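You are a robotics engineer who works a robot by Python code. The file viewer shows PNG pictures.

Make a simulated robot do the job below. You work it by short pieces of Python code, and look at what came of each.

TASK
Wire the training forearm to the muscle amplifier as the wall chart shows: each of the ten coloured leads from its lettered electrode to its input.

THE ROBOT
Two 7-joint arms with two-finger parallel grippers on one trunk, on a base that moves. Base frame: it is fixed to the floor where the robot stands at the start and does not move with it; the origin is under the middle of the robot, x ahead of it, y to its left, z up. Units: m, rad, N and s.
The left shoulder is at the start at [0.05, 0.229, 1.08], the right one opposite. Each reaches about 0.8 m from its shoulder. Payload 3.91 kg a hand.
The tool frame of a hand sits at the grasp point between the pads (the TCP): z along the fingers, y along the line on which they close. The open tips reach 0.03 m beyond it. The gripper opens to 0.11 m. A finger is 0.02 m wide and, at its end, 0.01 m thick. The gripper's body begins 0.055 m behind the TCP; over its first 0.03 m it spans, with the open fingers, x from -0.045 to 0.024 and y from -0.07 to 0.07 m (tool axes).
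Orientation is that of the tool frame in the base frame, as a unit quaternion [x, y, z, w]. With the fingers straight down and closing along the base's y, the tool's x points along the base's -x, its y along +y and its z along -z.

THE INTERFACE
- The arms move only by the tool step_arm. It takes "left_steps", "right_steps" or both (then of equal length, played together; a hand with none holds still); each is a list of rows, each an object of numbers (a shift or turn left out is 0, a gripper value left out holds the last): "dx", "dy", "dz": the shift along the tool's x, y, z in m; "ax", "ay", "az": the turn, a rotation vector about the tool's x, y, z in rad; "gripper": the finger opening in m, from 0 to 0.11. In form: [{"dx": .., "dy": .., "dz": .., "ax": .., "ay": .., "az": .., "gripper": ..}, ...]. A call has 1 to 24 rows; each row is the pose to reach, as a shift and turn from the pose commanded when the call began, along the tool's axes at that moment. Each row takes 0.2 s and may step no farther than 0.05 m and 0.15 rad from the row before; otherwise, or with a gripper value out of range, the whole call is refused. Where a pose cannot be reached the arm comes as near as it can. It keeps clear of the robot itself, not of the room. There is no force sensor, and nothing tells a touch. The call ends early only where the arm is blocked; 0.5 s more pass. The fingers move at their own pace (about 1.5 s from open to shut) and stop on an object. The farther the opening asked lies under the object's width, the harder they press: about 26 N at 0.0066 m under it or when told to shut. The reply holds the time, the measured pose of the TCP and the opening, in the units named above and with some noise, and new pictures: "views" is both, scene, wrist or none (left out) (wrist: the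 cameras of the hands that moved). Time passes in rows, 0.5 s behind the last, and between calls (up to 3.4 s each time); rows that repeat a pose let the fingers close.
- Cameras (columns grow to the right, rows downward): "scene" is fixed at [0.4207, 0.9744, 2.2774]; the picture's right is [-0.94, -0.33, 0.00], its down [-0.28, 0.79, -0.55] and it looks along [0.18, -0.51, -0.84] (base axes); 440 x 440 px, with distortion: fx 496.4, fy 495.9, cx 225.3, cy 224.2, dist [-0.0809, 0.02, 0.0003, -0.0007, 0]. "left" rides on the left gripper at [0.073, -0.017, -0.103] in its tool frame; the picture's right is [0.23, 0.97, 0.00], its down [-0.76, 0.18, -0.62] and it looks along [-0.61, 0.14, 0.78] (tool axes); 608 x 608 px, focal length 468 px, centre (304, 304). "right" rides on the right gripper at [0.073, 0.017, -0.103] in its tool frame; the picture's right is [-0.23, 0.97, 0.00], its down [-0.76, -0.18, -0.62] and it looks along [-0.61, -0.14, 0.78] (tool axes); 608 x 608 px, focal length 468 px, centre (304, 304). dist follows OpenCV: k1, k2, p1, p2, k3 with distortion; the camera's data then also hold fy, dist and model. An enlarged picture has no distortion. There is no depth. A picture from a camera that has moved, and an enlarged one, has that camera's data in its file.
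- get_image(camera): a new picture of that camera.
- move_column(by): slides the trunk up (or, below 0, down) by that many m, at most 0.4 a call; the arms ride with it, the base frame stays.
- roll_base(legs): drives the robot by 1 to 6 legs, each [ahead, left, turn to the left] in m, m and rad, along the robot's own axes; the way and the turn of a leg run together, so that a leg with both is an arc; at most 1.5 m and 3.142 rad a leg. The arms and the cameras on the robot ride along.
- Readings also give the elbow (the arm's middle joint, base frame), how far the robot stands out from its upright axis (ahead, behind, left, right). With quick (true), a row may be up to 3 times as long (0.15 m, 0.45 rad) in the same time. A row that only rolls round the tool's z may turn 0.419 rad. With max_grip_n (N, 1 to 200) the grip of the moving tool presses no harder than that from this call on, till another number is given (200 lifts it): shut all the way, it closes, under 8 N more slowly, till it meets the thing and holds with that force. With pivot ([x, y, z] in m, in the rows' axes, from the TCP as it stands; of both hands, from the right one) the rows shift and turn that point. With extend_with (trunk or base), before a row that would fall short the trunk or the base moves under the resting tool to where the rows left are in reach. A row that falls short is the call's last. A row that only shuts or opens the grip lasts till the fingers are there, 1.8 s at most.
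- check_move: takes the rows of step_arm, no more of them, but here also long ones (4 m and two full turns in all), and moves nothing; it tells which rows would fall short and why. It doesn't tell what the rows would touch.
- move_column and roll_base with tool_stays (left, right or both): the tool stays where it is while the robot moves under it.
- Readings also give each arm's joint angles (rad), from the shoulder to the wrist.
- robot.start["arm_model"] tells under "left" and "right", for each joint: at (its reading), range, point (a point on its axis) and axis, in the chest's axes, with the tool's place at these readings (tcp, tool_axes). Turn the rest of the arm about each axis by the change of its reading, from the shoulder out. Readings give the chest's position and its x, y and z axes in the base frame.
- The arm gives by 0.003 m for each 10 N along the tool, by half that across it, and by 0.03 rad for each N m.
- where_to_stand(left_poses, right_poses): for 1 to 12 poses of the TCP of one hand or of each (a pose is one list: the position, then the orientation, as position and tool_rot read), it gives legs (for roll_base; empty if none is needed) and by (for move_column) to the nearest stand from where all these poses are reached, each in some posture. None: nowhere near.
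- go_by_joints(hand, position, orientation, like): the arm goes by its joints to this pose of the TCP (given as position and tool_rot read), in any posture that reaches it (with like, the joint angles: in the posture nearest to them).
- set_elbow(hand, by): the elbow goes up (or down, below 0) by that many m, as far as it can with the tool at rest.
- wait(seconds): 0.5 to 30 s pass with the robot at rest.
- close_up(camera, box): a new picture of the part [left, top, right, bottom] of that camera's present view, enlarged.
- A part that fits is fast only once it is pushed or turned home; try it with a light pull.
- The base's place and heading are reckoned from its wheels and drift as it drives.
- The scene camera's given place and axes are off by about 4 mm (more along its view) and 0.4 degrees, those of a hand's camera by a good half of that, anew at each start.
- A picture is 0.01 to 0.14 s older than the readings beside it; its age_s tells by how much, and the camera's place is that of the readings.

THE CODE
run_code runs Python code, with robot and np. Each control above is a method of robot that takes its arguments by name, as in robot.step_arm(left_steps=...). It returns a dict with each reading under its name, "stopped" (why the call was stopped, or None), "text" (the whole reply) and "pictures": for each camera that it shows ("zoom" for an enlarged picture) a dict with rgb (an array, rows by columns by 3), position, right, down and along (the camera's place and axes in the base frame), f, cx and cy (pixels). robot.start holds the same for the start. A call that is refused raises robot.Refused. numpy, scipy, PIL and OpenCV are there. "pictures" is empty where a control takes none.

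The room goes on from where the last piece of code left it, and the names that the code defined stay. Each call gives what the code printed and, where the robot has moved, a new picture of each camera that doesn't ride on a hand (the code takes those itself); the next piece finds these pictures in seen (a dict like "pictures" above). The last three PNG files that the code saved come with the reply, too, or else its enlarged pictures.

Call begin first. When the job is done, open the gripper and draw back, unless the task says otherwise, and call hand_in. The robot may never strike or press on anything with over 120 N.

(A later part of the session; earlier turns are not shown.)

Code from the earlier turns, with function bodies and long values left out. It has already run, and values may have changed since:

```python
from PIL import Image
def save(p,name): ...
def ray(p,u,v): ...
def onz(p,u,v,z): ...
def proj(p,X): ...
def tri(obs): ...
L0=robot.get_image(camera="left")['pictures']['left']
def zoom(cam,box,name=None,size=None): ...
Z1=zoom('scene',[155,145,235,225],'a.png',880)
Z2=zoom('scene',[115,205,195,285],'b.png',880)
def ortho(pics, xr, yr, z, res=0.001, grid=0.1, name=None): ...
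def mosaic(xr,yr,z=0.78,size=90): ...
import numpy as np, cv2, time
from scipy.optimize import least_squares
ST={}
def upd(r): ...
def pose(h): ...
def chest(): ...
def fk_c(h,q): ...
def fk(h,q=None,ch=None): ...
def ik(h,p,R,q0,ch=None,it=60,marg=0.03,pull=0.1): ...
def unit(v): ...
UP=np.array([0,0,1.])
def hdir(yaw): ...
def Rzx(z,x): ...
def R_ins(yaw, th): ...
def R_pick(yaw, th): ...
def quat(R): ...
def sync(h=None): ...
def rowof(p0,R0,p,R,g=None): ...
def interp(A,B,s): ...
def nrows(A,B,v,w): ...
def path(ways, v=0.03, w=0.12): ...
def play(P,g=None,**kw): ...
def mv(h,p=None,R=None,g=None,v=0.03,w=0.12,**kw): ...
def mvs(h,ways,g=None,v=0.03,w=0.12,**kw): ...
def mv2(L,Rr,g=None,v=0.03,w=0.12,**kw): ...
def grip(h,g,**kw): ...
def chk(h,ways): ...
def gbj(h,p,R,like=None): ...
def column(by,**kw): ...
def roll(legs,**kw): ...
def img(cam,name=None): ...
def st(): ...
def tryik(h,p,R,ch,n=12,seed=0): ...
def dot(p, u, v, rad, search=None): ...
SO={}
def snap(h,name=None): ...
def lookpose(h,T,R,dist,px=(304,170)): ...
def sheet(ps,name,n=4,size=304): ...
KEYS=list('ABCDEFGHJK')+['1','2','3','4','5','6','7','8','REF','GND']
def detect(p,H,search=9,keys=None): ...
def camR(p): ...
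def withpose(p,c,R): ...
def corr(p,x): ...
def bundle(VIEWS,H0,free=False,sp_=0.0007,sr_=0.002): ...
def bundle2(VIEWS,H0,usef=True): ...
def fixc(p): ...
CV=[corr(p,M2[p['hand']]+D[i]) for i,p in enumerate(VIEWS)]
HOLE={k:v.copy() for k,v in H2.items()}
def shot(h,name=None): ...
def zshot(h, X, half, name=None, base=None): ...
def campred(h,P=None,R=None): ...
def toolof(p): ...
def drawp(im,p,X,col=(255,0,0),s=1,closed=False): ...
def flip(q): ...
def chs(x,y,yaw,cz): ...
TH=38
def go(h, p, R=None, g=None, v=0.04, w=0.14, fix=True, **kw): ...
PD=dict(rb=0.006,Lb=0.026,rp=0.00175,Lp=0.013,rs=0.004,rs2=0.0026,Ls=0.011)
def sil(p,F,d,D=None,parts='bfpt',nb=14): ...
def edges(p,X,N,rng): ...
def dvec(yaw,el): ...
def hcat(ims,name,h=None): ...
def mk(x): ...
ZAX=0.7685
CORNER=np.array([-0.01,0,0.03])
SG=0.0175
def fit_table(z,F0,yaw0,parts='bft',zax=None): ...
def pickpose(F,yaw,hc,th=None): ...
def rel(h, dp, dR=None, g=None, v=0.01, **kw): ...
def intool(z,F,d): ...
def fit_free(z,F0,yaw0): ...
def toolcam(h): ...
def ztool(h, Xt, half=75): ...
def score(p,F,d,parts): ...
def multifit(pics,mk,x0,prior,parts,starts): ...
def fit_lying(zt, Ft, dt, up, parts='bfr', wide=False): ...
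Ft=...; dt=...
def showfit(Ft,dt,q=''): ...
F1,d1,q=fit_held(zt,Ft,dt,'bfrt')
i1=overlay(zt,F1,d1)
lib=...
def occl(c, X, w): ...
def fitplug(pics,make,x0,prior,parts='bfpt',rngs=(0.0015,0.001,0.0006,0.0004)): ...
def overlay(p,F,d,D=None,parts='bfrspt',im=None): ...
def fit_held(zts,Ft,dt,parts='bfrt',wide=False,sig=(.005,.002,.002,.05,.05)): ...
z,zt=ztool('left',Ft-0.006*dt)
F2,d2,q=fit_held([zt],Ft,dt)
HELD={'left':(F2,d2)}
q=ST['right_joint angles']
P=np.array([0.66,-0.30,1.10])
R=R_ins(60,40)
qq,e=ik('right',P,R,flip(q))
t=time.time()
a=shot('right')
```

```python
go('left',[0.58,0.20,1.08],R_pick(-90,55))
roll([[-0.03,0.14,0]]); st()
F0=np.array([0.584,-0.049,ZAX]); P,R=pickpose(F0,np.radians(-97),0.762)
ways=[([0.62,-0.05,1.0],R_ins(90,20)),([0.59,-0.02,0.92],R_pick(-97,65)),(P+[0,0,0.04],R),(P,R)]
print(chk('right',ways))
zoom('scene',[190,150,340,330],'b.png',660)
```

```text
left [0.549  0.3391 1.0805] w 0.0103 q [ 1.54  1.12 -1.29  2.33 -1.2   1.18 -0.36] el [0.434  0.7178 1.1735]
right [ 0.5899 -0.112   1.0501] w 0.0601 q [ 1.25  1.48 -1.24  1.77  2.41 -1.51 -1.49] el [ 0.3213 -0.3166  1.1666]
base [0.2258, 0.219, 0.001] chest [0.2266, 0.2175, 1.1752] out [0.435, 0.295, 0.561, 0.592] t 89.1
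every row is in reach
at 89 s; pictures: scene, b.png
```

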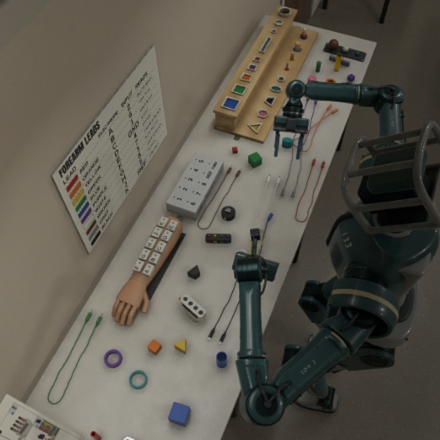

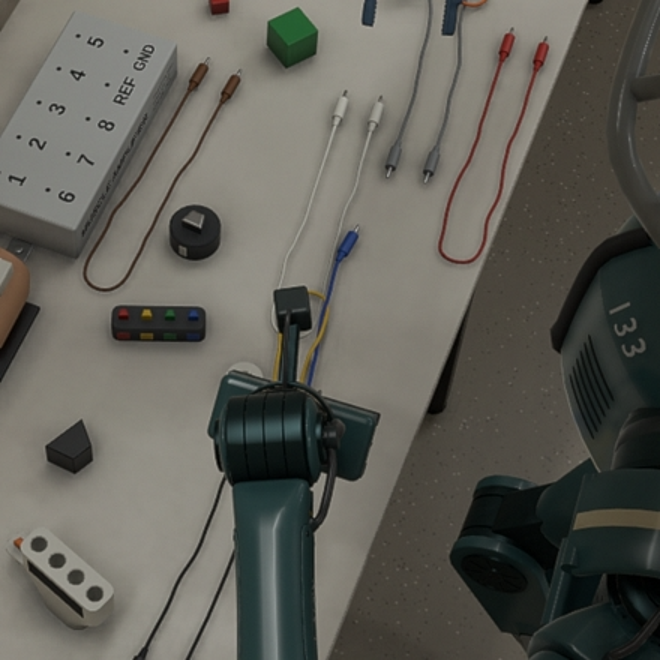

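```python
for p in (Z1,Z2): p['_o']=True
def sres(x):
    r=[(proj(corr(SO[k][0],x),HOLE[k])[0]-np.array(SO[k][1:])-0.5)/0.2 for k in KEYS]
    return np.r_[np.concatenate(r),x/np.array([.005,.005,.01,.008,.008,.008])]
s=least_squares(sres,np.zeros(6),x_scale=.001); SC=s.x; print(SC,s.cost)
def szoom(X,half=40,name=None,size=None):
    u,v=proj(robot.start['pictures']['scene'],X)[0]; u=np.clip(u,half,440-half); v=np.clip(v,half,440-half)
    return corr(fixc(dict(zoom('scene',[u-half,v-half,u+half,v+half],name,size))),SC)
def topview(X,half=0.12,name='a.png',z=None,res=None):
    p=szoom([X[0],X[1],z or ZAX],half*330+4); ortho([p],[X[0]-half,X[0]+half],[X[1]-half,X[1]+half],z or ZAX,res=res or half/300,grid=0.05 if half<0.2 else 0.1,name=name); return p
topview([0.58,-0.02])
sync(); mvs('right',[([0.61,-0.03,1.0],R_ins(90,20)),([0.58,0.01,0.91],R_pick(-100,65))],g=0.04,v=0.04); st()
a=shot('right','b.png')
```

```text
[ 0.0009  0.0009  0.0046 -0.0036 -0.004   0.0024] 1.0152047952202796
left [0.5489 0.339  1.0807] w 0.0103 q [ 1.54  1.12 -1.29  2.33 -1.2   1.18 -0.36] el [0.434  0.7178 1.1735]
right [0.5803 0.0096 0.9109] w 0.0404 q [ 1.42  0.71 -1.72  2.07  1.34 -1.85 -0.01] el [ 0.521  -0.196   1.1334]
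base [0.2258, 0.2193, 0.001] chest [0.2265, 0.2173, 1.175] out [0.42, 0.295, 0.561, 0.479] t 92.3
at 92 s; pictures: scene, a.png, b.png
```

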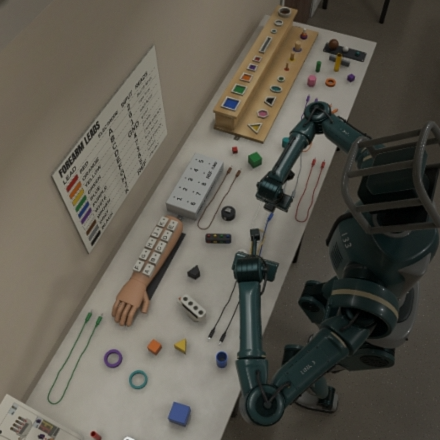

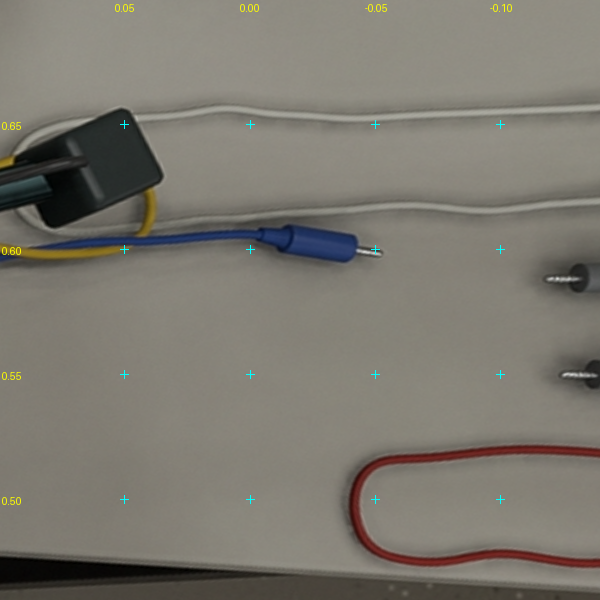

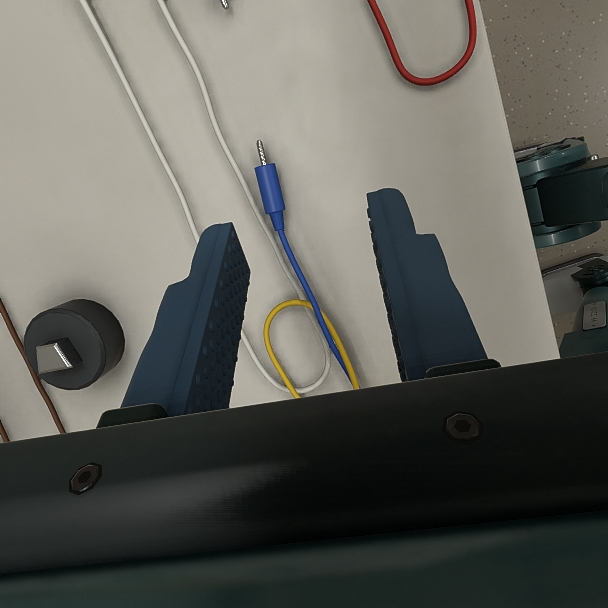

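```python
YC={'left':-0.00135,'right':0.0}; HC={'left':0.0082,'right':0.0075}
def want(h,clear,th=None):
    # wanted plug pose in the tool frame, finger corner 'clear' above the table
    t=np.radians(th or TH); d=np.array([np.sin(t),0,np.cos(t)]); up=np.array([np.cos(t),0,-np.sin(t)])
    return CORNER+SG*d+(HC[h]-clear)*up+[0,YC[h],0],d,up
def see_lying(h,Ft,dt,wide=False,half=75):
    R=pose(h)[1]; z,zt=ztool(h,Ft-0.010*dt,half); zt['occ']=ST[h+'_width']
    Ft,dt,q=fit_lying(zt,Ft,dt,R.T@UP,wide=wide); return Ft,dt,q,zt
def align(h,Ft,dt,clear,th=None,g=None,v=0.012,lat=0.0):
    P,R=pose(h); F=P+R@Ft; d=R@dt; R1=R_pick(np.degrees(np.arctan2(d[1],d[0])),th or TH); Fd,dd,up=want(h,clear,th); Fd=Fd+[0,lat,0]
    r=rel(h,F-R1@Fd-P,R1@R.T,g=g,v=v)
    if r.get('stopped'): raise RuntimeError(r['text'])
    return Fd,dd
def rep(h,Ft,dt,q=''):
    Fd,dd,up=want(h,0); e=Ft-Fd; print('clear %.2f along %.2f lat %.2f yaw %.2f'%(-e@up*1000,e@dd*1000,e[1]*1000,np.degrees(dt[1])),q)
def guess(h,p,tip,tail):
    # first guess from two pixels in picture p: pin tip and rear of body
    A=onz(p,*tip,ZAX); B=onz(p,*tail,ZAX); d=unit(A-B); F=A-PD['Lp']*d; P,R=toolof(p); print('F',F,'yaw',np.degrees(np.arctan2(d[1],d[0]))); return R.T@(F-P),R.T@d
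Ft,dt=guess('right',a,(259,140),(274,211))
Ft,dt,q,zt=see_lying('right',Ft,dt,True,60); print(q); i1=overlay(zt,Ft,dt)
Ft,dt=align('right',Ft,dt,0.025,g=0.026,v=0.03); st()
Ft,dt,q,zt=see_lying('right',Ft,dt,True); rep('right',Ft,dt,q)
hcat([i1,overlay(zt,Ft,dt)],'a.png')
```

```text
F [ 0.6021 -0.042   0.7685] yaw -100.51587280366084
{'inl': 1.0, 'med': 0.055, 'n': 40}
left [0.549  0.3391 1.0806] w 0.0104 q [ 1.55  1.11 -1.29  2.32 -1.19  1.19 -0.36] el [0.4307 0.7165 1.1746]
right [ 0.6053 -0.0036  0.8142] w 0.0264 q [ 1.38  0.33 -2.13  1.6   1.32 -1.87 -0.02] el [ 0.5676 -0.0955  1.1073]
base [0.2258, 0.2193, 0.001] chest [0.2256, 0.2176, 1.1735] out [0.45, 0.295, 0.561, 0.383] t 93.5
clear 25.04 along 0.43 lat -1.01 yaw -0.03 {'inl': 1.0, 'med': 0.051, 'n': 40}
at 93 s; pictures: scene, a.png
```

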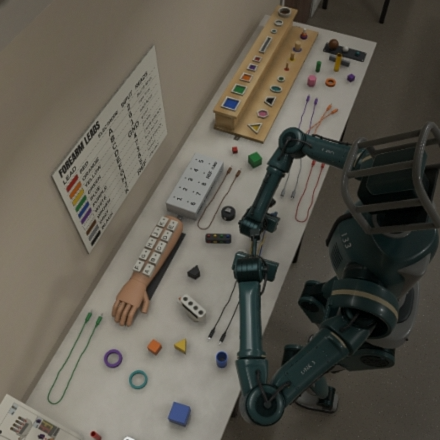

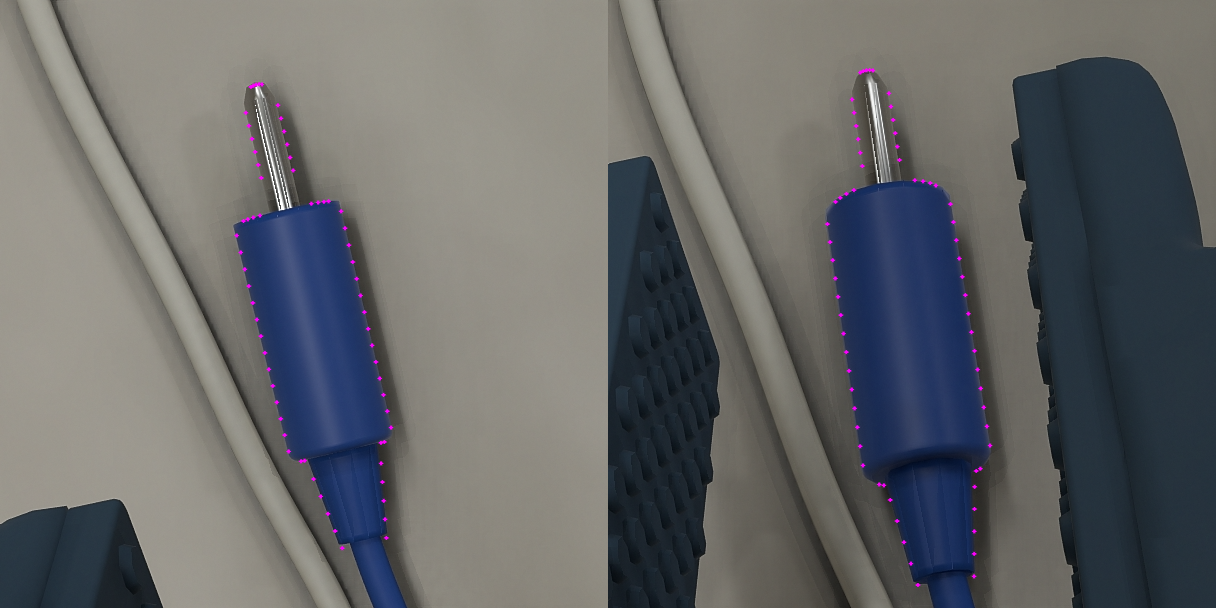

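```python
Ft,dt=align('right',Ft,dt,0.0048)
Ft,dt,q,zt=see_lying('right',Ft,dt); rep('right',Ft,dt,q)
print(grip('right',0.009))
rel('right',[-0.028,-0.003,0.0005]); i1=ztool('right',Ft)[0]['rgb']
print(grip('right',0.026))
Ft,dt,q,zt=see_lying('right',Ft,dt,True); rep('right',Ft,dt,q)
hcat([i1,overlay(zt,Ft,dt)],'a.png')
```

```text
clear 5.64 along 0.08 lat -0.45 yaw -0.08 {'inl': 0.97, 'med': 0.039, 'n': 40}
0.0103
0.0256
clear 6.08 along -1.04 lat -0.02 yaw 1.01 {'inl': 1.0, 'med': 0.035, 'n': 40}
at 97 s; pictures: scene, a.png
```

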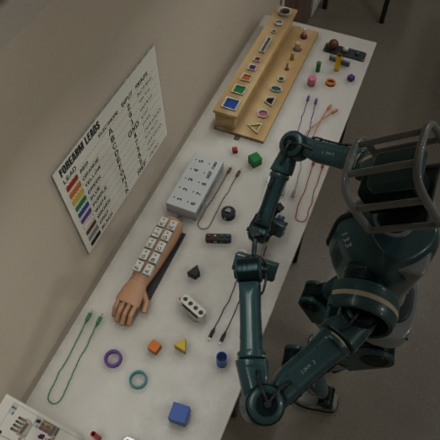

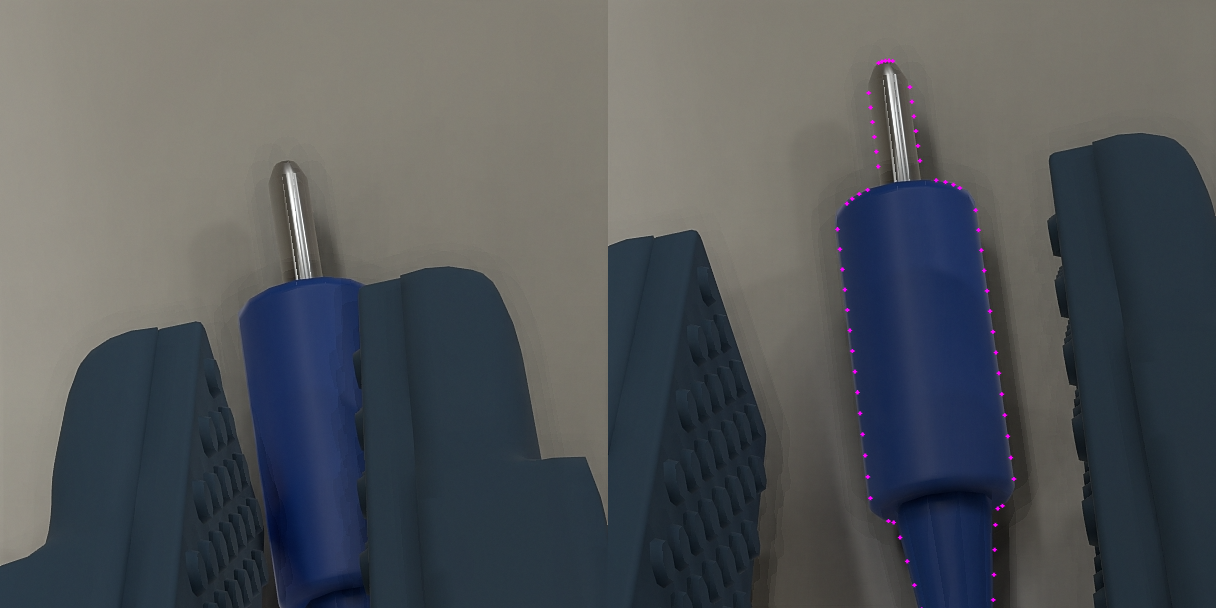

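```python
Ft,dt=align('right',Ft,dt,0.002)
last=None
for i in range(6):
    Ft,dt,q,zt=see_lying('right',Ft,dt); rep('right',Ft,dt,q); hgt=(Ft-CORNER)@want('right',0)[2]
    if last is not None and hgt-last<0.0005: break
    last=hgt; rel('right',[0,0,-0.001])
print('contact',hgt, 'fk',(fk('right')[0]+fk('right')[1]@CORNER)[2])
```

```text
clear 1.82 along -0.43 lat 0.50 yaw 0.04 {'inl': 1.0, 'med': 0.036, 'n': 40}
clear 1.14 along -0.37 lat 0.63 yaw 0.07 {'inl': 1.0, 'med': 0.035, 'n': 40}
clear -0.27 along -0.48 lat 0.63 yaw 0.10 {'inl': 1.0, 'med': 0.035, 'n': 40}
clear -0.68 along -0.39 lat 0.62 yaw 0.05 {'inl': 1.0, 'med': 0.032, 'n': 40}
contact 0.008178585994907048 fk 0.7606092329276082
at 99 s; pictures: scene, 230_zoom.png, 232_zoom.png, 234_zoom.png
```

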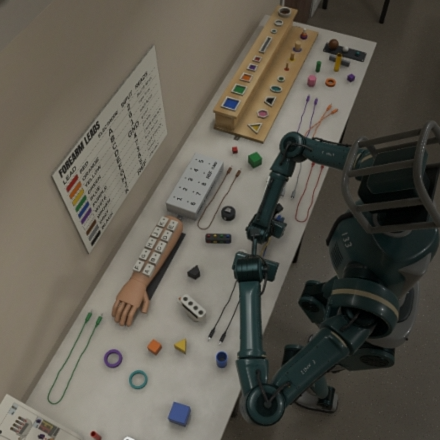

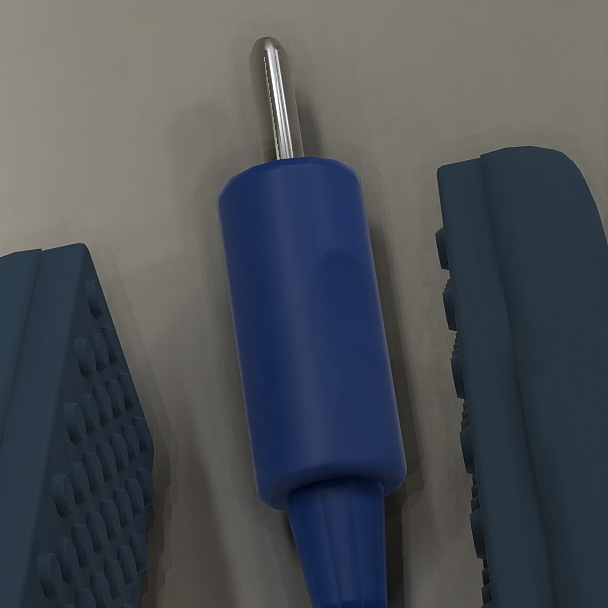

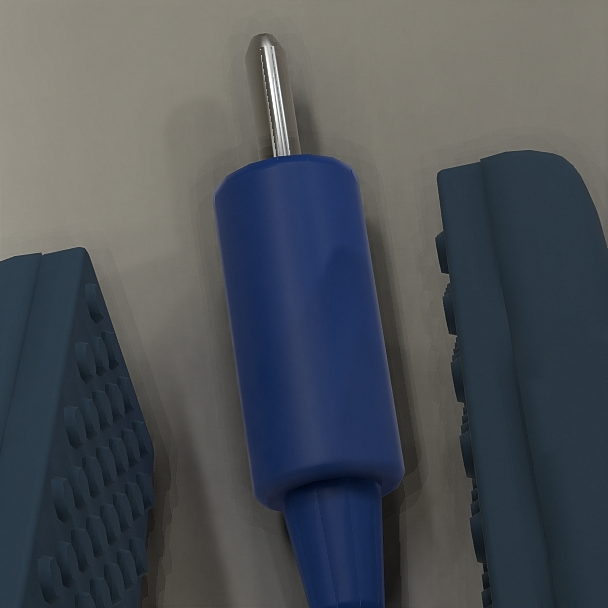

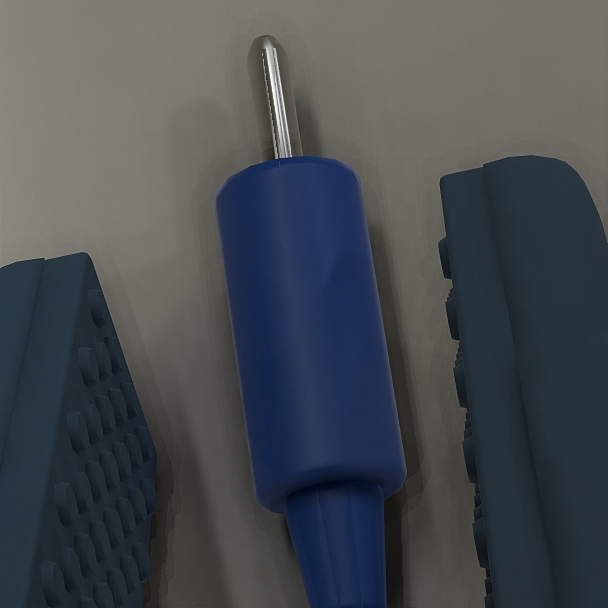

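```python
HC['right']=0.0082
rel('right',[0,0,0.001]); Ft,dt,q,zt=see_lying('right',Ft,dt); rep('right',Ft,dt,q); showfit(Ft,dt)
print(grip('right',0.0)); rel('right',[0,0,0.03])
def see_held(h,Ft=None,dt=None,**kw):
    if Ft is None: Ft,dt=HELD[h]
    z,zt=ztool(h,Ft-0.006*dt); zt['occ']=ST[h+'_width']; F2,d2,q=fit_held([zt],Ft,dt,**kw); showfit(F2,d2,q); return F2,d2,q,zt
F2,d2,q,zt=see_held('right',Ft,dt); HELD['right']=(F2,d2); i1=overlay(zt,F2,d2)
sync()
mv2([([0.56,0.30,1.10],R_pick(-90,80)),([0.62,0.30,1.13],R_ins(30,20)),([0.68,0.26,1.15],R_ins(0,TH))],[([0.58,0.0,0.95],R_pick(-100,60)),([0.62,0.0,1.08],R_ins(60,15)),([0.68,0.0,1.15],R_ins(0,TH))],v=0.025,w=0.1); st()
F3,d3,q,zt=see_held('right'); i2=overlay(zt,F3,d3); F4,d4,q,zt=see_held('left'); hcat([i1,i2,overlay(zt,F4,d4)],'a.png',450)
szoom([0.72,0.13,1.0],75,'b.png',660)
```

```text
clear 0.90 along -0.28 lat 0.56 yaw 0.10 {'inl': 1.0, 'med': 0.038, 'n': 40}
F [ 6.35  0.56 39.07] theta 38.24 side 0.10 tip [14.58  0.58 49.52] 
0.0107
F [ 6.12 -0.4  39.24] theta 37.73 side -0.08 tip [14.26 -0.42 49.76] {'inl': 1.0, 'med': 0.017, 'n': 15}
left [0.6815 0.2586 1.1514] w 0.0104 q [ 2.02  0.43 -1.6   1.99 -1.8   1.54 -1.58] el [0.5381 0.5573 1.2973]
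right [ 0.6804 -0.0001  1.1501] w 0.0107 q [ 1.99  1.03 -1.57  2.2   1.34 -1.48  1.18] el [ 0.4358 -0.2665  1.2432]
base [0.2258, 0.2193, 0.001] chest [0.2263, 0.2177, 1.1731] out [0.481, 0.295, 0.394, 0.543] t 108.9
F [ 5.99 -1.2  40.15] theta 42.10 side -4.86 tip [14.87 -2.33 49.98] {'inl': 0.94, 'med': 0.043, 'n': 17}
F [ 7.17 -1.33 38.55] theta 37.63 side 0.18 tip [15.29 -1.29 49.09] {'inl': 0.93, 'med': 0.041, 'n': 29}
at 109 s; pictures: scene, a.png, b.png
```

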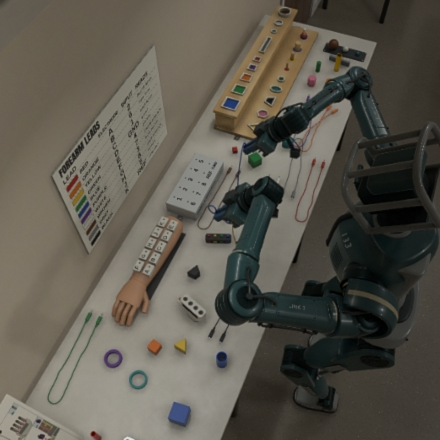

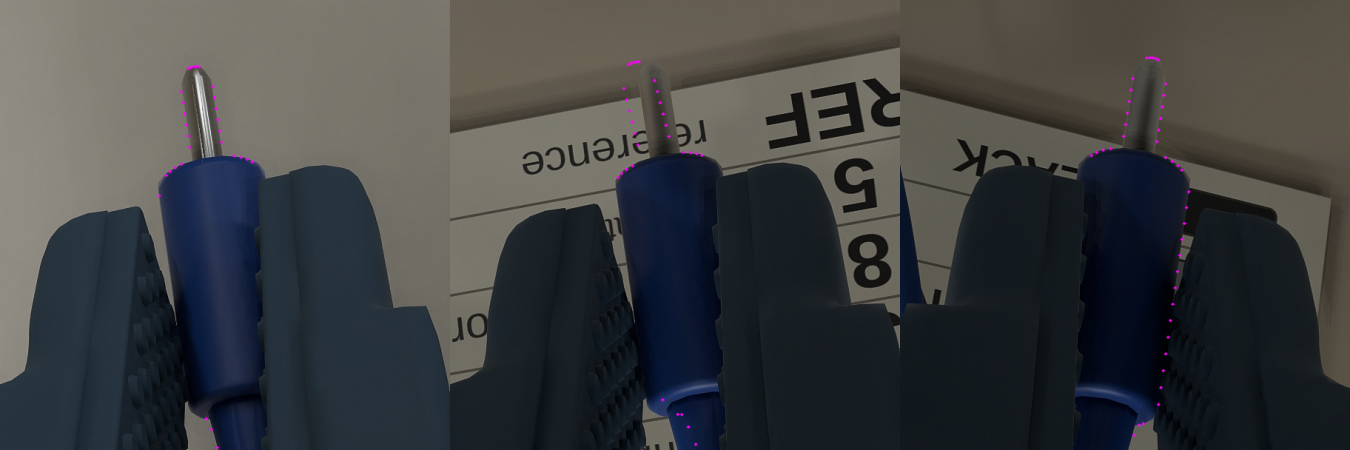

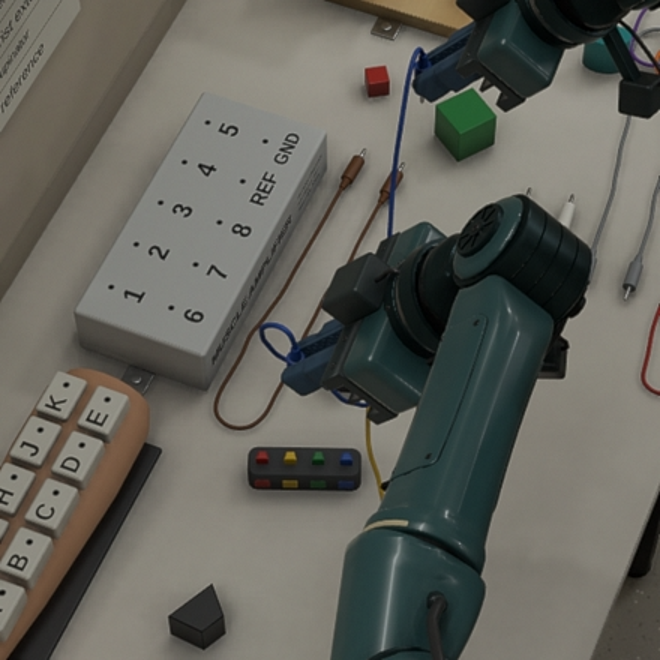

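```python
YC['right']=-0.0004
S1=corr(fixc(dict(robot.start['pictures']['scene'])),SC)
print(tri([(CV[1],417,358),(S1,89,253)]), tri([(CV[9],(467-256)*608/256,135*608/256),(S1,167,139)]))
print('table back edge',onz(S1,60,345,0.763),onz(S1,180,155,0.763))
roll([[0.05,-0.17,0]]); st()
def tipw(h,P=None,R=None):
    if P is None: P,R=pose(h)
    F,d=HELD[h]; return P+R@(F+d*PD['Lp'])
def Rup(h,yaw):
    # tool orientation that holds the plug upright, hand heading yaw
    F,d=HELD[h]; R=R_ins(yaw,np.degrees(np.arctan2(d[0],d[2]))); return R
def at_tip(h,T,yaw):
    R=Rup(h,yaw); F,d=HELD[h]; return np.asarray(T)-R@(F+d*PD['Lp']),R
sync(); L=at_tip('left',[0.975,0.17,1.09],0); Rr=at_tip('right',[0.975,-0.09,1.09],0)
print(chk('left',[L]),chk('right',[Rr]))
mv2([L],[Rr],v=0.02); upd(robot.wait(seconds=1.5)); st()
a=shot('left'); b=shot('right'); hcat([a['rgb'][::-1,::-1],b['rgb'][::-1,::-1]],'a.png',500); szoom([0.93,0.05,0.93],65,'b.png',660)
```

```text
(array([1.0905, 0.3869, 0.9025]), [0.0005, 0.0005]) (array([ 0.9784, -0.0142,  0.9622]), [0.0656, 0.0656])
table back edge [1.0909 0.6577 0.763 ] [ 1.0255 -0.1947  0.763 ]
left [0.7267 0.0885 1.1496] w 0.0104 q [ 2.02  0.43 -1.6   1.99 -1.8   1.54 -1.58] el [0.5872 0.3875 1.2963]
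right [ 0.7277 -0.1708  1.1514] w 0.0107 q [ 1.99  1.03 -1.57  2.2   1.34 -1.48  1.18] el [ 0.4851 -0.4374  1.2423]
base [0.2715, 0.048, 0.002] chest [0.274, 0.048, 1.172] out [0.481, 0.295, 0.395, 0.543] t 111.2
every row is in reach every row is in reach
left [0.9599 0.1702 1.1385] w 0.0103 q [ 1.83  0.33 -1.64  1.07 -1.81  1.23 -2.35] el [0.6148 0.3592 1.2479]
right [ 0.9543 -0.0894  1.1362] w 0.0107 q [ 1.81  0.39 -1.6   1.14  1.29 -1.24  0.81] el [ 0.6095 -0.2815  1.2394]
base [0.2716, 0.0477, 0.002] chest [0.2725, 0.0489, 1.1711] out [0.712, 0.295, 0.375, 0.392] t 115.9
at 116 s; pictures: scene, a.png, b.png
```

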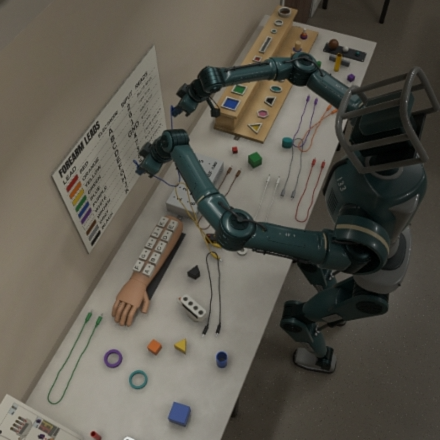

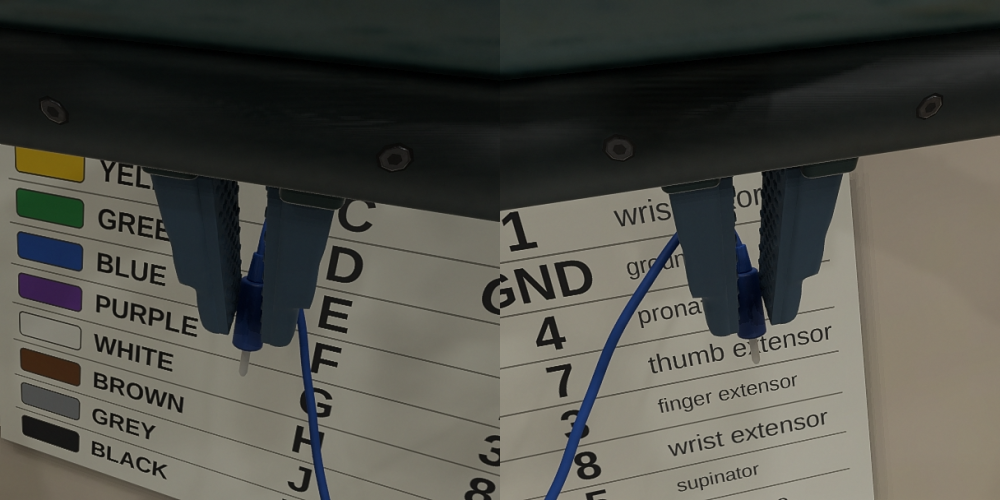

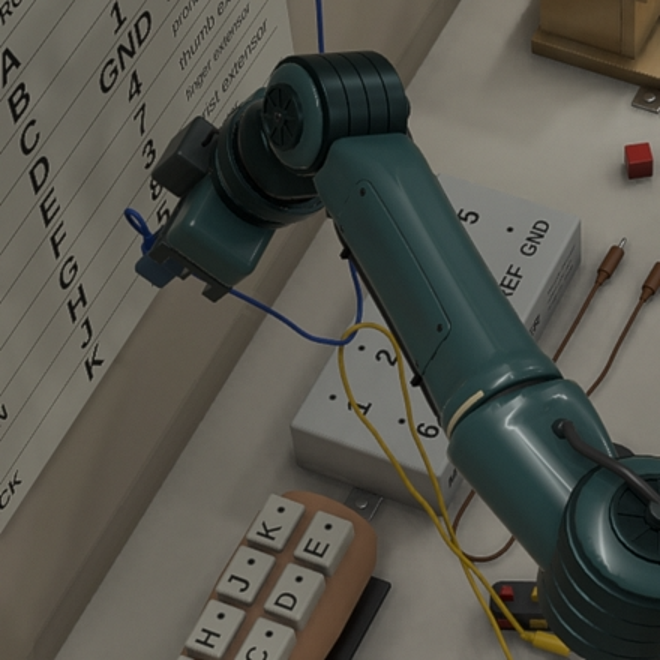

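```python
szoom([0.68,0.2,0.77],60,'a.png',880); p=szoom([0.95,0.04,0.93],18,'b.png',700)
a=shot('left'); b=shot('right')
Image.fromarray(L0['rgb'][190:330,110:430]).resize((1280,560),Image.BICUBIC).save('c.png')
```

```text
at 116 s; pictures: a.png, b.png, c.png
```

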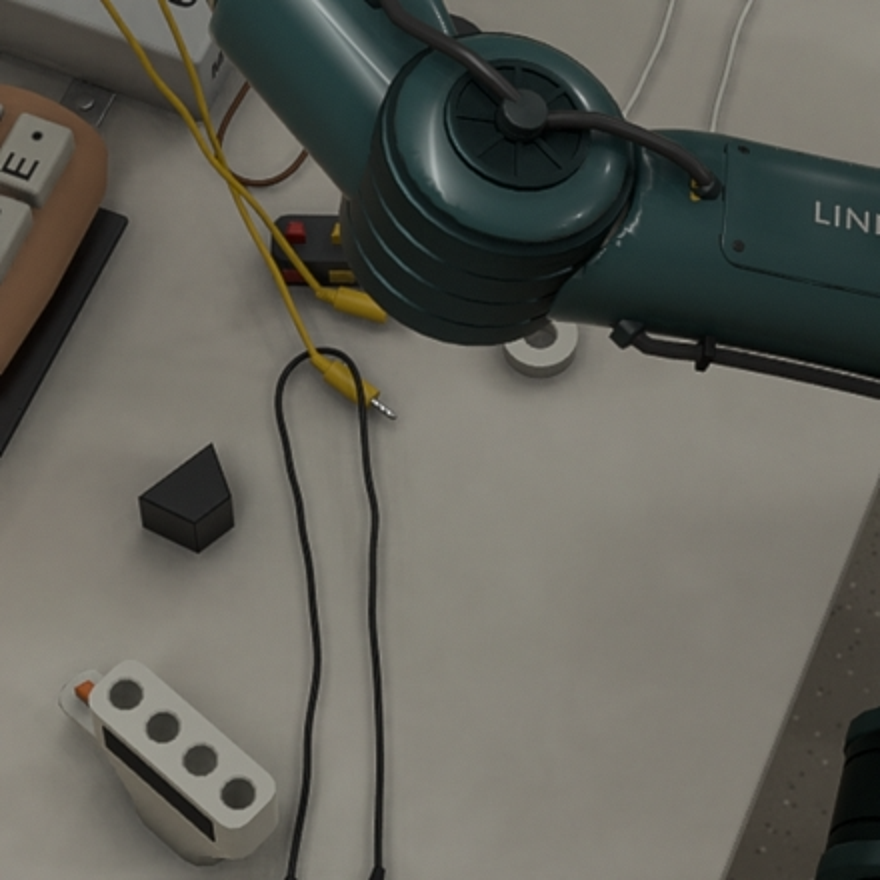

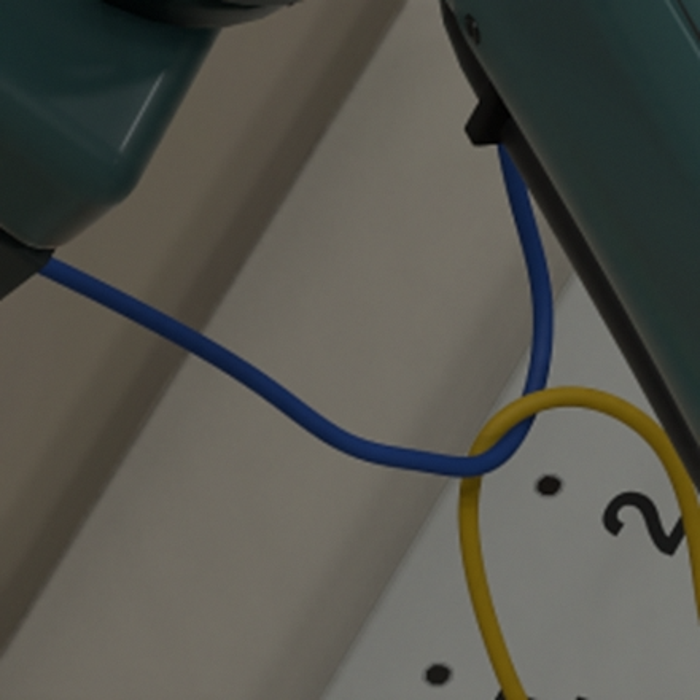

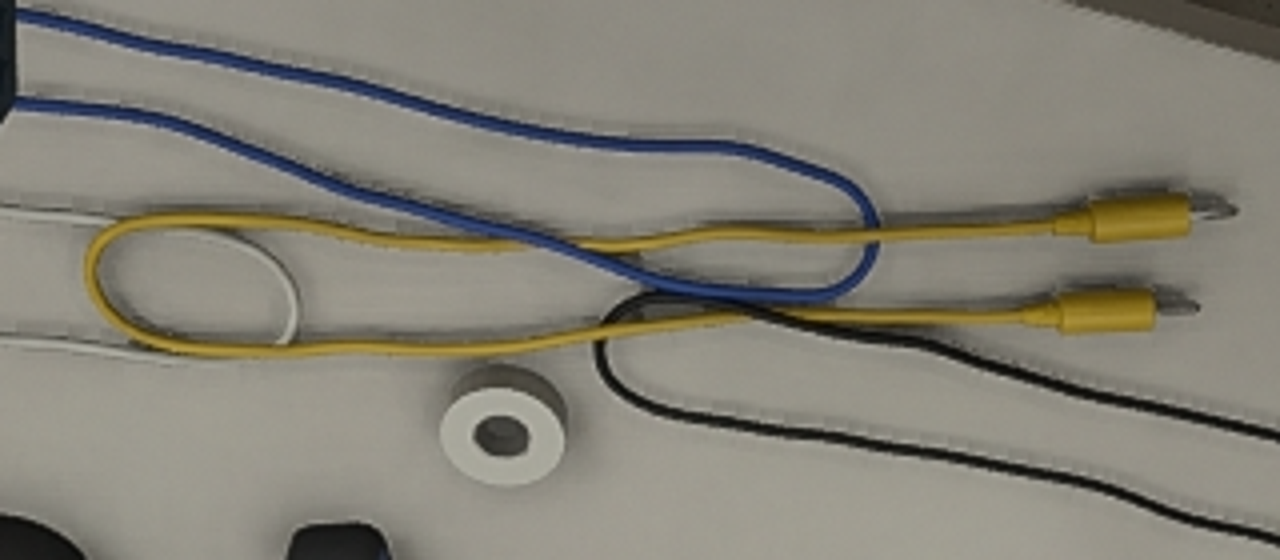

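```python
sync(); W1=[at_tip('left',T,0) for T in ([0.88,0.23,1.19],[0.77,0.30,1.26],[0.74,0.32,1.36])]; W2=[at_tip('right',T,0) for T in ([0.88,-0.03,1.19],[0.77,0.04,1.26],[0.74,0.06,1.36])]
print(chk('left',W1),chk('right',W2))
mv2(W1,W2,v=0.012); upd(robot.wait(seconds=1)); st()
szoom([0.72,0.2,0.85],70,'a.png',800)
```

```text
every row is in reach every row is in reach
left [0.7197 0.3214 1.4083] w 0.0103 q [ 2.44  0.8  -1.45  1.45 -1.45  1.87 -2.47] el [0.4695 0.4863 1.3477]
right [0.7219 0.0618 1.4084] w 0.0107 q [ 2.38  0.07 -1.34  1.13  1.6  -1.85  1.08] el [ 0.5315 -0.1831  1.4002]
base [0.2716, 0.0477, 0.002] chest [0.275, 0.0473, 1.172] out [0.474, 0.295, 0.504, 0.298] t 125.4
at 125 s; pictures: scene, a.png
```

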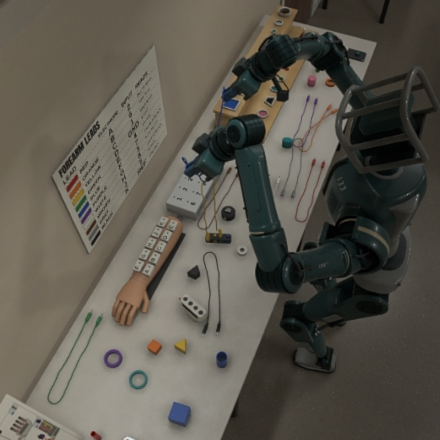

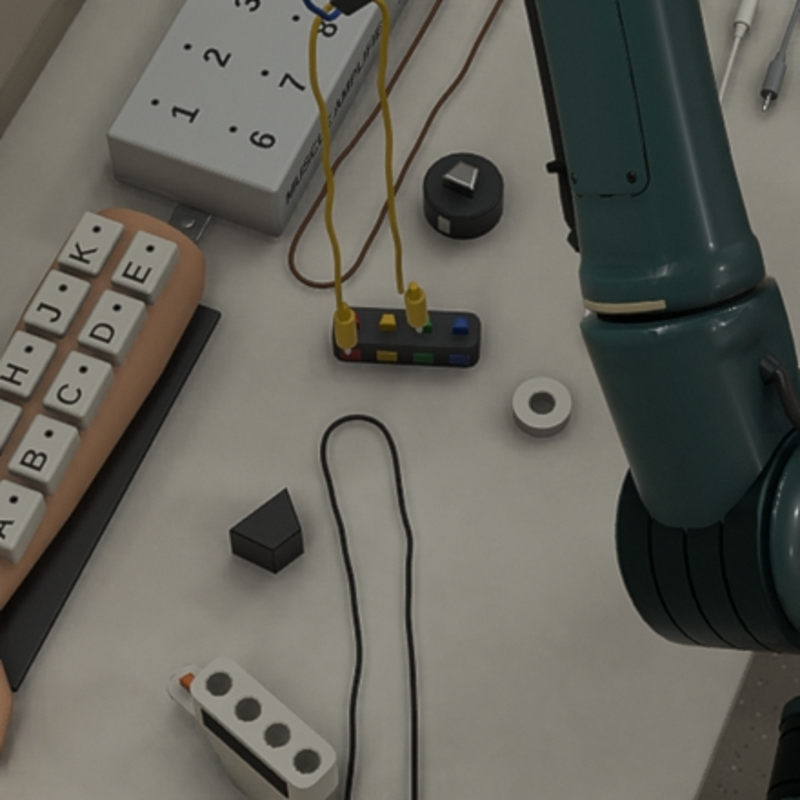

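```python
roll([[-0.165,0.13,0]]); upd(robot.wait(seconds=2)); st()
ims=[]
for i in range(3):
    ims.append(szoom([0.58,0.32,0.95],45)['rgb']); upd(robot.wait(seconds=0.5))
hcat(ims,'a.png')
```

```text
left [0.5579 0.4491 1.409 ] w 0.0104 q [ 2.43  0.8  -1.45  1.45 -1.45  1.86 -2.47] el [0.3088 0.6122 1.3477]
right [0.5585 0.188  1.4097] w 0.0107 q [ 2.38  0.07 -1.34  1.13  1.6  -1.85  1.08] el [ 0.3721 -0.0567  1.3999]
base [0.1103, 0.174, 0.003] chest [0.1109, 0.1736, 1.1712] out [0.474, 0.295, 0.503, 0.298] t 133.1
at 135 s; pictures: scene, a.png
```

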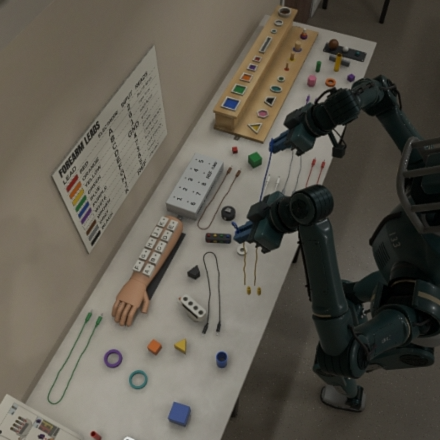

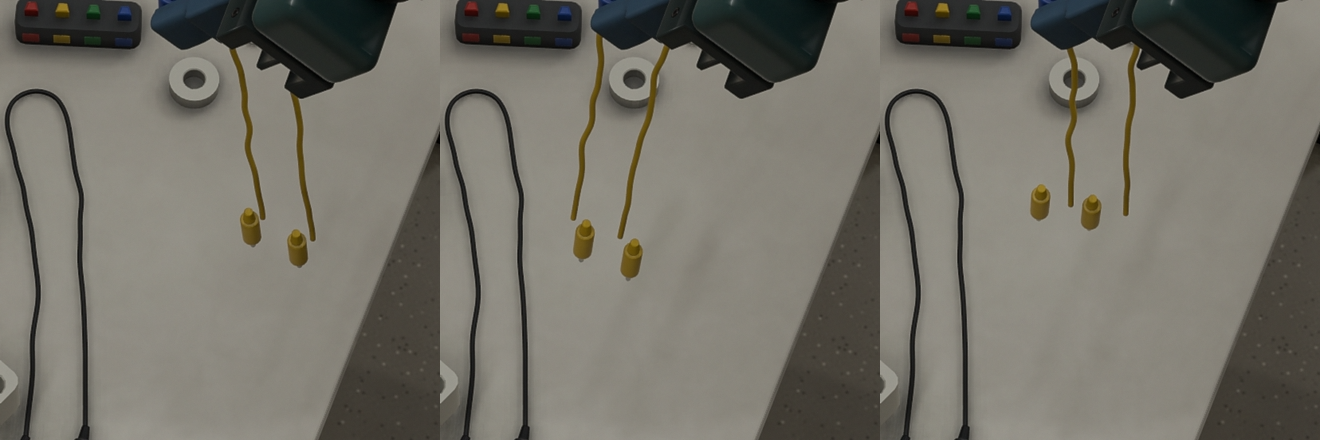

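```python
ims=[]; t=time.time()
for i in range(3):
    upd(robot.wait(seconds=4.3)); ims.append(szoom([0.58,0.32,0.95],45)['rgb'])
print(time.time()-t)
hcat(ims,'a.png')
```

```text
28.003211736679077
at 151 s; pictures: scene, a.png
```

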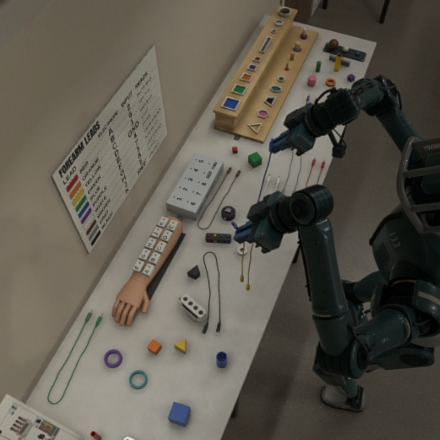

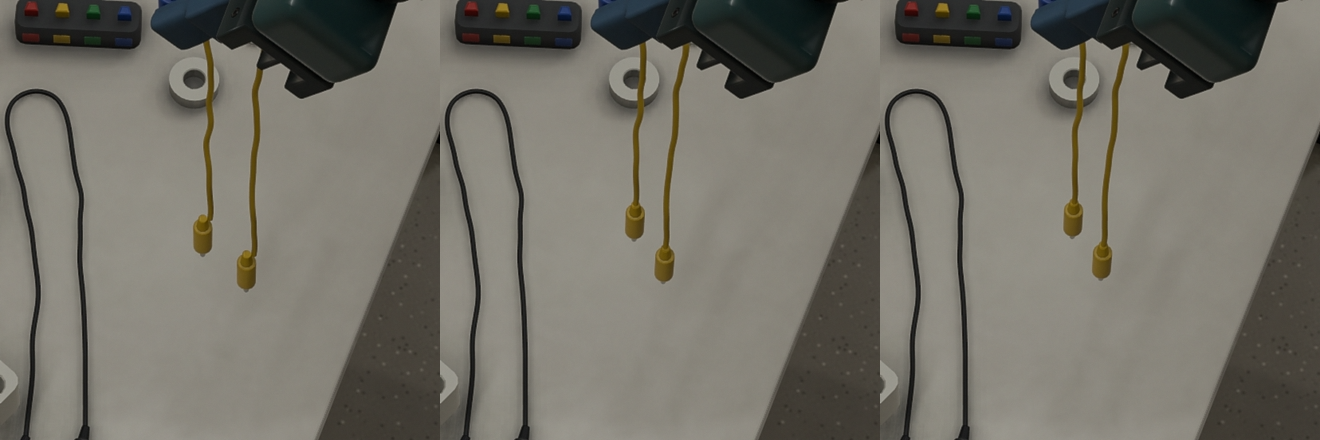

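```python
sync(); TL=[[0.57,0.45,1.29],[0.565,0.38,1.20],[0.555,0.19,0.97]]
W1=[at_tip('left',T,0) for T in TL]; W2=[at_tip('right',np.array(T)-[0,0.26,0],0) for T in TL]
print(chk('left',W1),chk('right',W2))
mv2(W1,W2,v=0.012); upd(robot.wait(seconds=1)); st()
szoom([0.58,0.15,0.8],70,'a.png',800)
```

```text
every row is in reach every row is in reach
left [0.5386 0.19   1.019 ] w 0.0104 q [ 1.83  0.32 -1.81  2.1  -2.07  1.46 -1.29] el [0.4529 0.4795 1.2459]
right [ 0.5362 -0.0687  1.0173] w 0.0107 q [ 1.78  1.2  -1.82  2.4   0.95 -1.27  1.31] el [ 0.2876 -0.3361  1.1928]
base [0.1103, 0.174, 0.003] chest [0.1107, 0.1748, 1.1727] out [0.454, 0.295, 0.367, 0.572] t 162.2
at 162 s; pictures: scene, a.png
```

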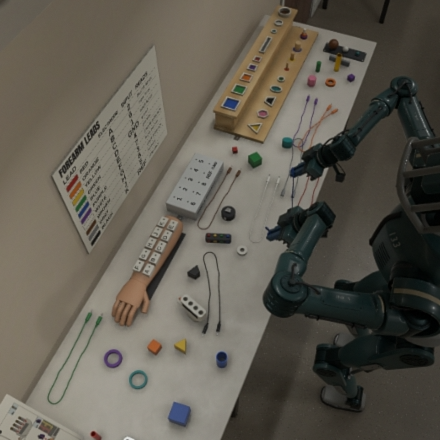

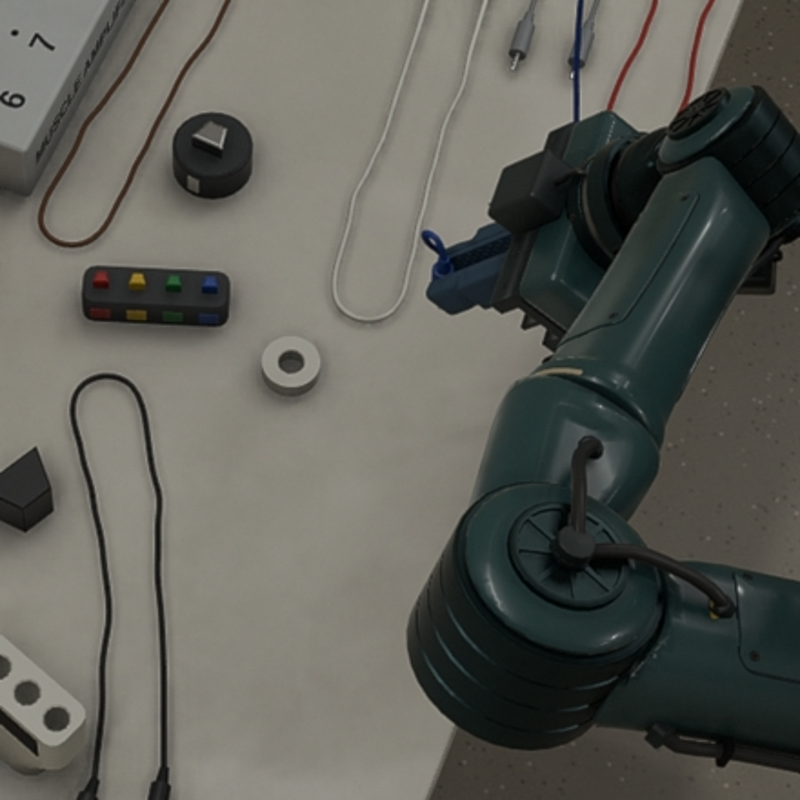

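```python
go('right',[0.555,-0.07,0.98],R_ins(85,25),v=0.02,w=0.1); st()
b=shot('right'); Image.fromarray(b['rgb'][::-1,::-1]).save('a.png')
```

```text
left [0.5386 0.1899 1.0187] w 0.0104 q [ 1.81  0.31 -1.83  2.1  -2.1   1.45 -1.28] el [0.4542 0.4797 1.2505]
right [ 0.5542 -0.0702  0.9797] w 0.0107 q [ 1.64  1.14 -1.76  1.85  1.9  -1.14 -0.88] el [ 0.3082 -0.3291  1.1909]
base [0.1103, 0.174, 0.003] chest [0.1117, 0.1746, 1.182] out [0.5, 0.295, 0.366, 0.567] t 168.4
at 168 s; pictures: scene, a.png
```

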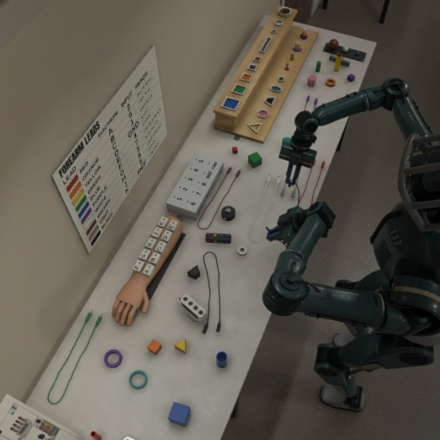

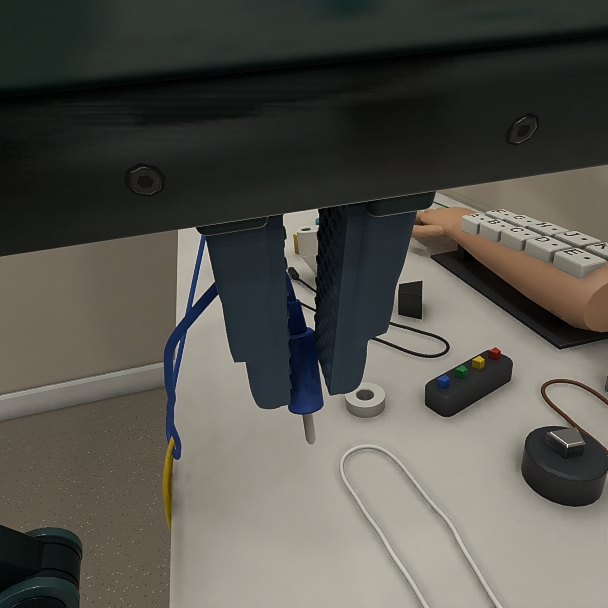

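```python
sync(); W1=[at_tip('left',[0.50,0.19,1.0],0),at_tip('left',[0.47,0.19,1.08],0)]; W2=[at_tip('right',[0.50,-0.05,1.0],60),at_tip('right',[0.47,-0.06,1.08],40)]
print(chk('left',W1),chk('right',W2))
roll([[-0.06,0,0]]); st()
szoom([0.48,0.08,0.7],60,'a.png',700)
b=shot('right'); Image.fromarray(b['rgb'][::-1,::-1]).save('b.png')
```

```text
every row is in reach every row is in reach
left [0.4795 0.1905 1.019 ] w 0.0104 q [ 1.81  0.31 -1.83  2.1  -2.1   1.45 -1.28] el [0.3982 0.4819 1.2515]
right [ 0.4967 -0.0714  0.9802] w 0.0107 q [ 1.65  1.14 -1.76  1.85  1.9  -1.14 -0.87] el [ 0.2496 -0.3257  1.1877]
base [0.0509, 0.1707, 0.0] chest [0.0518, 0.1734, 1.1817] out [0.499, 0.295, 0.366, 0.568] t 169.8
at 170 s; pictures: scene, a.png, b.png
```

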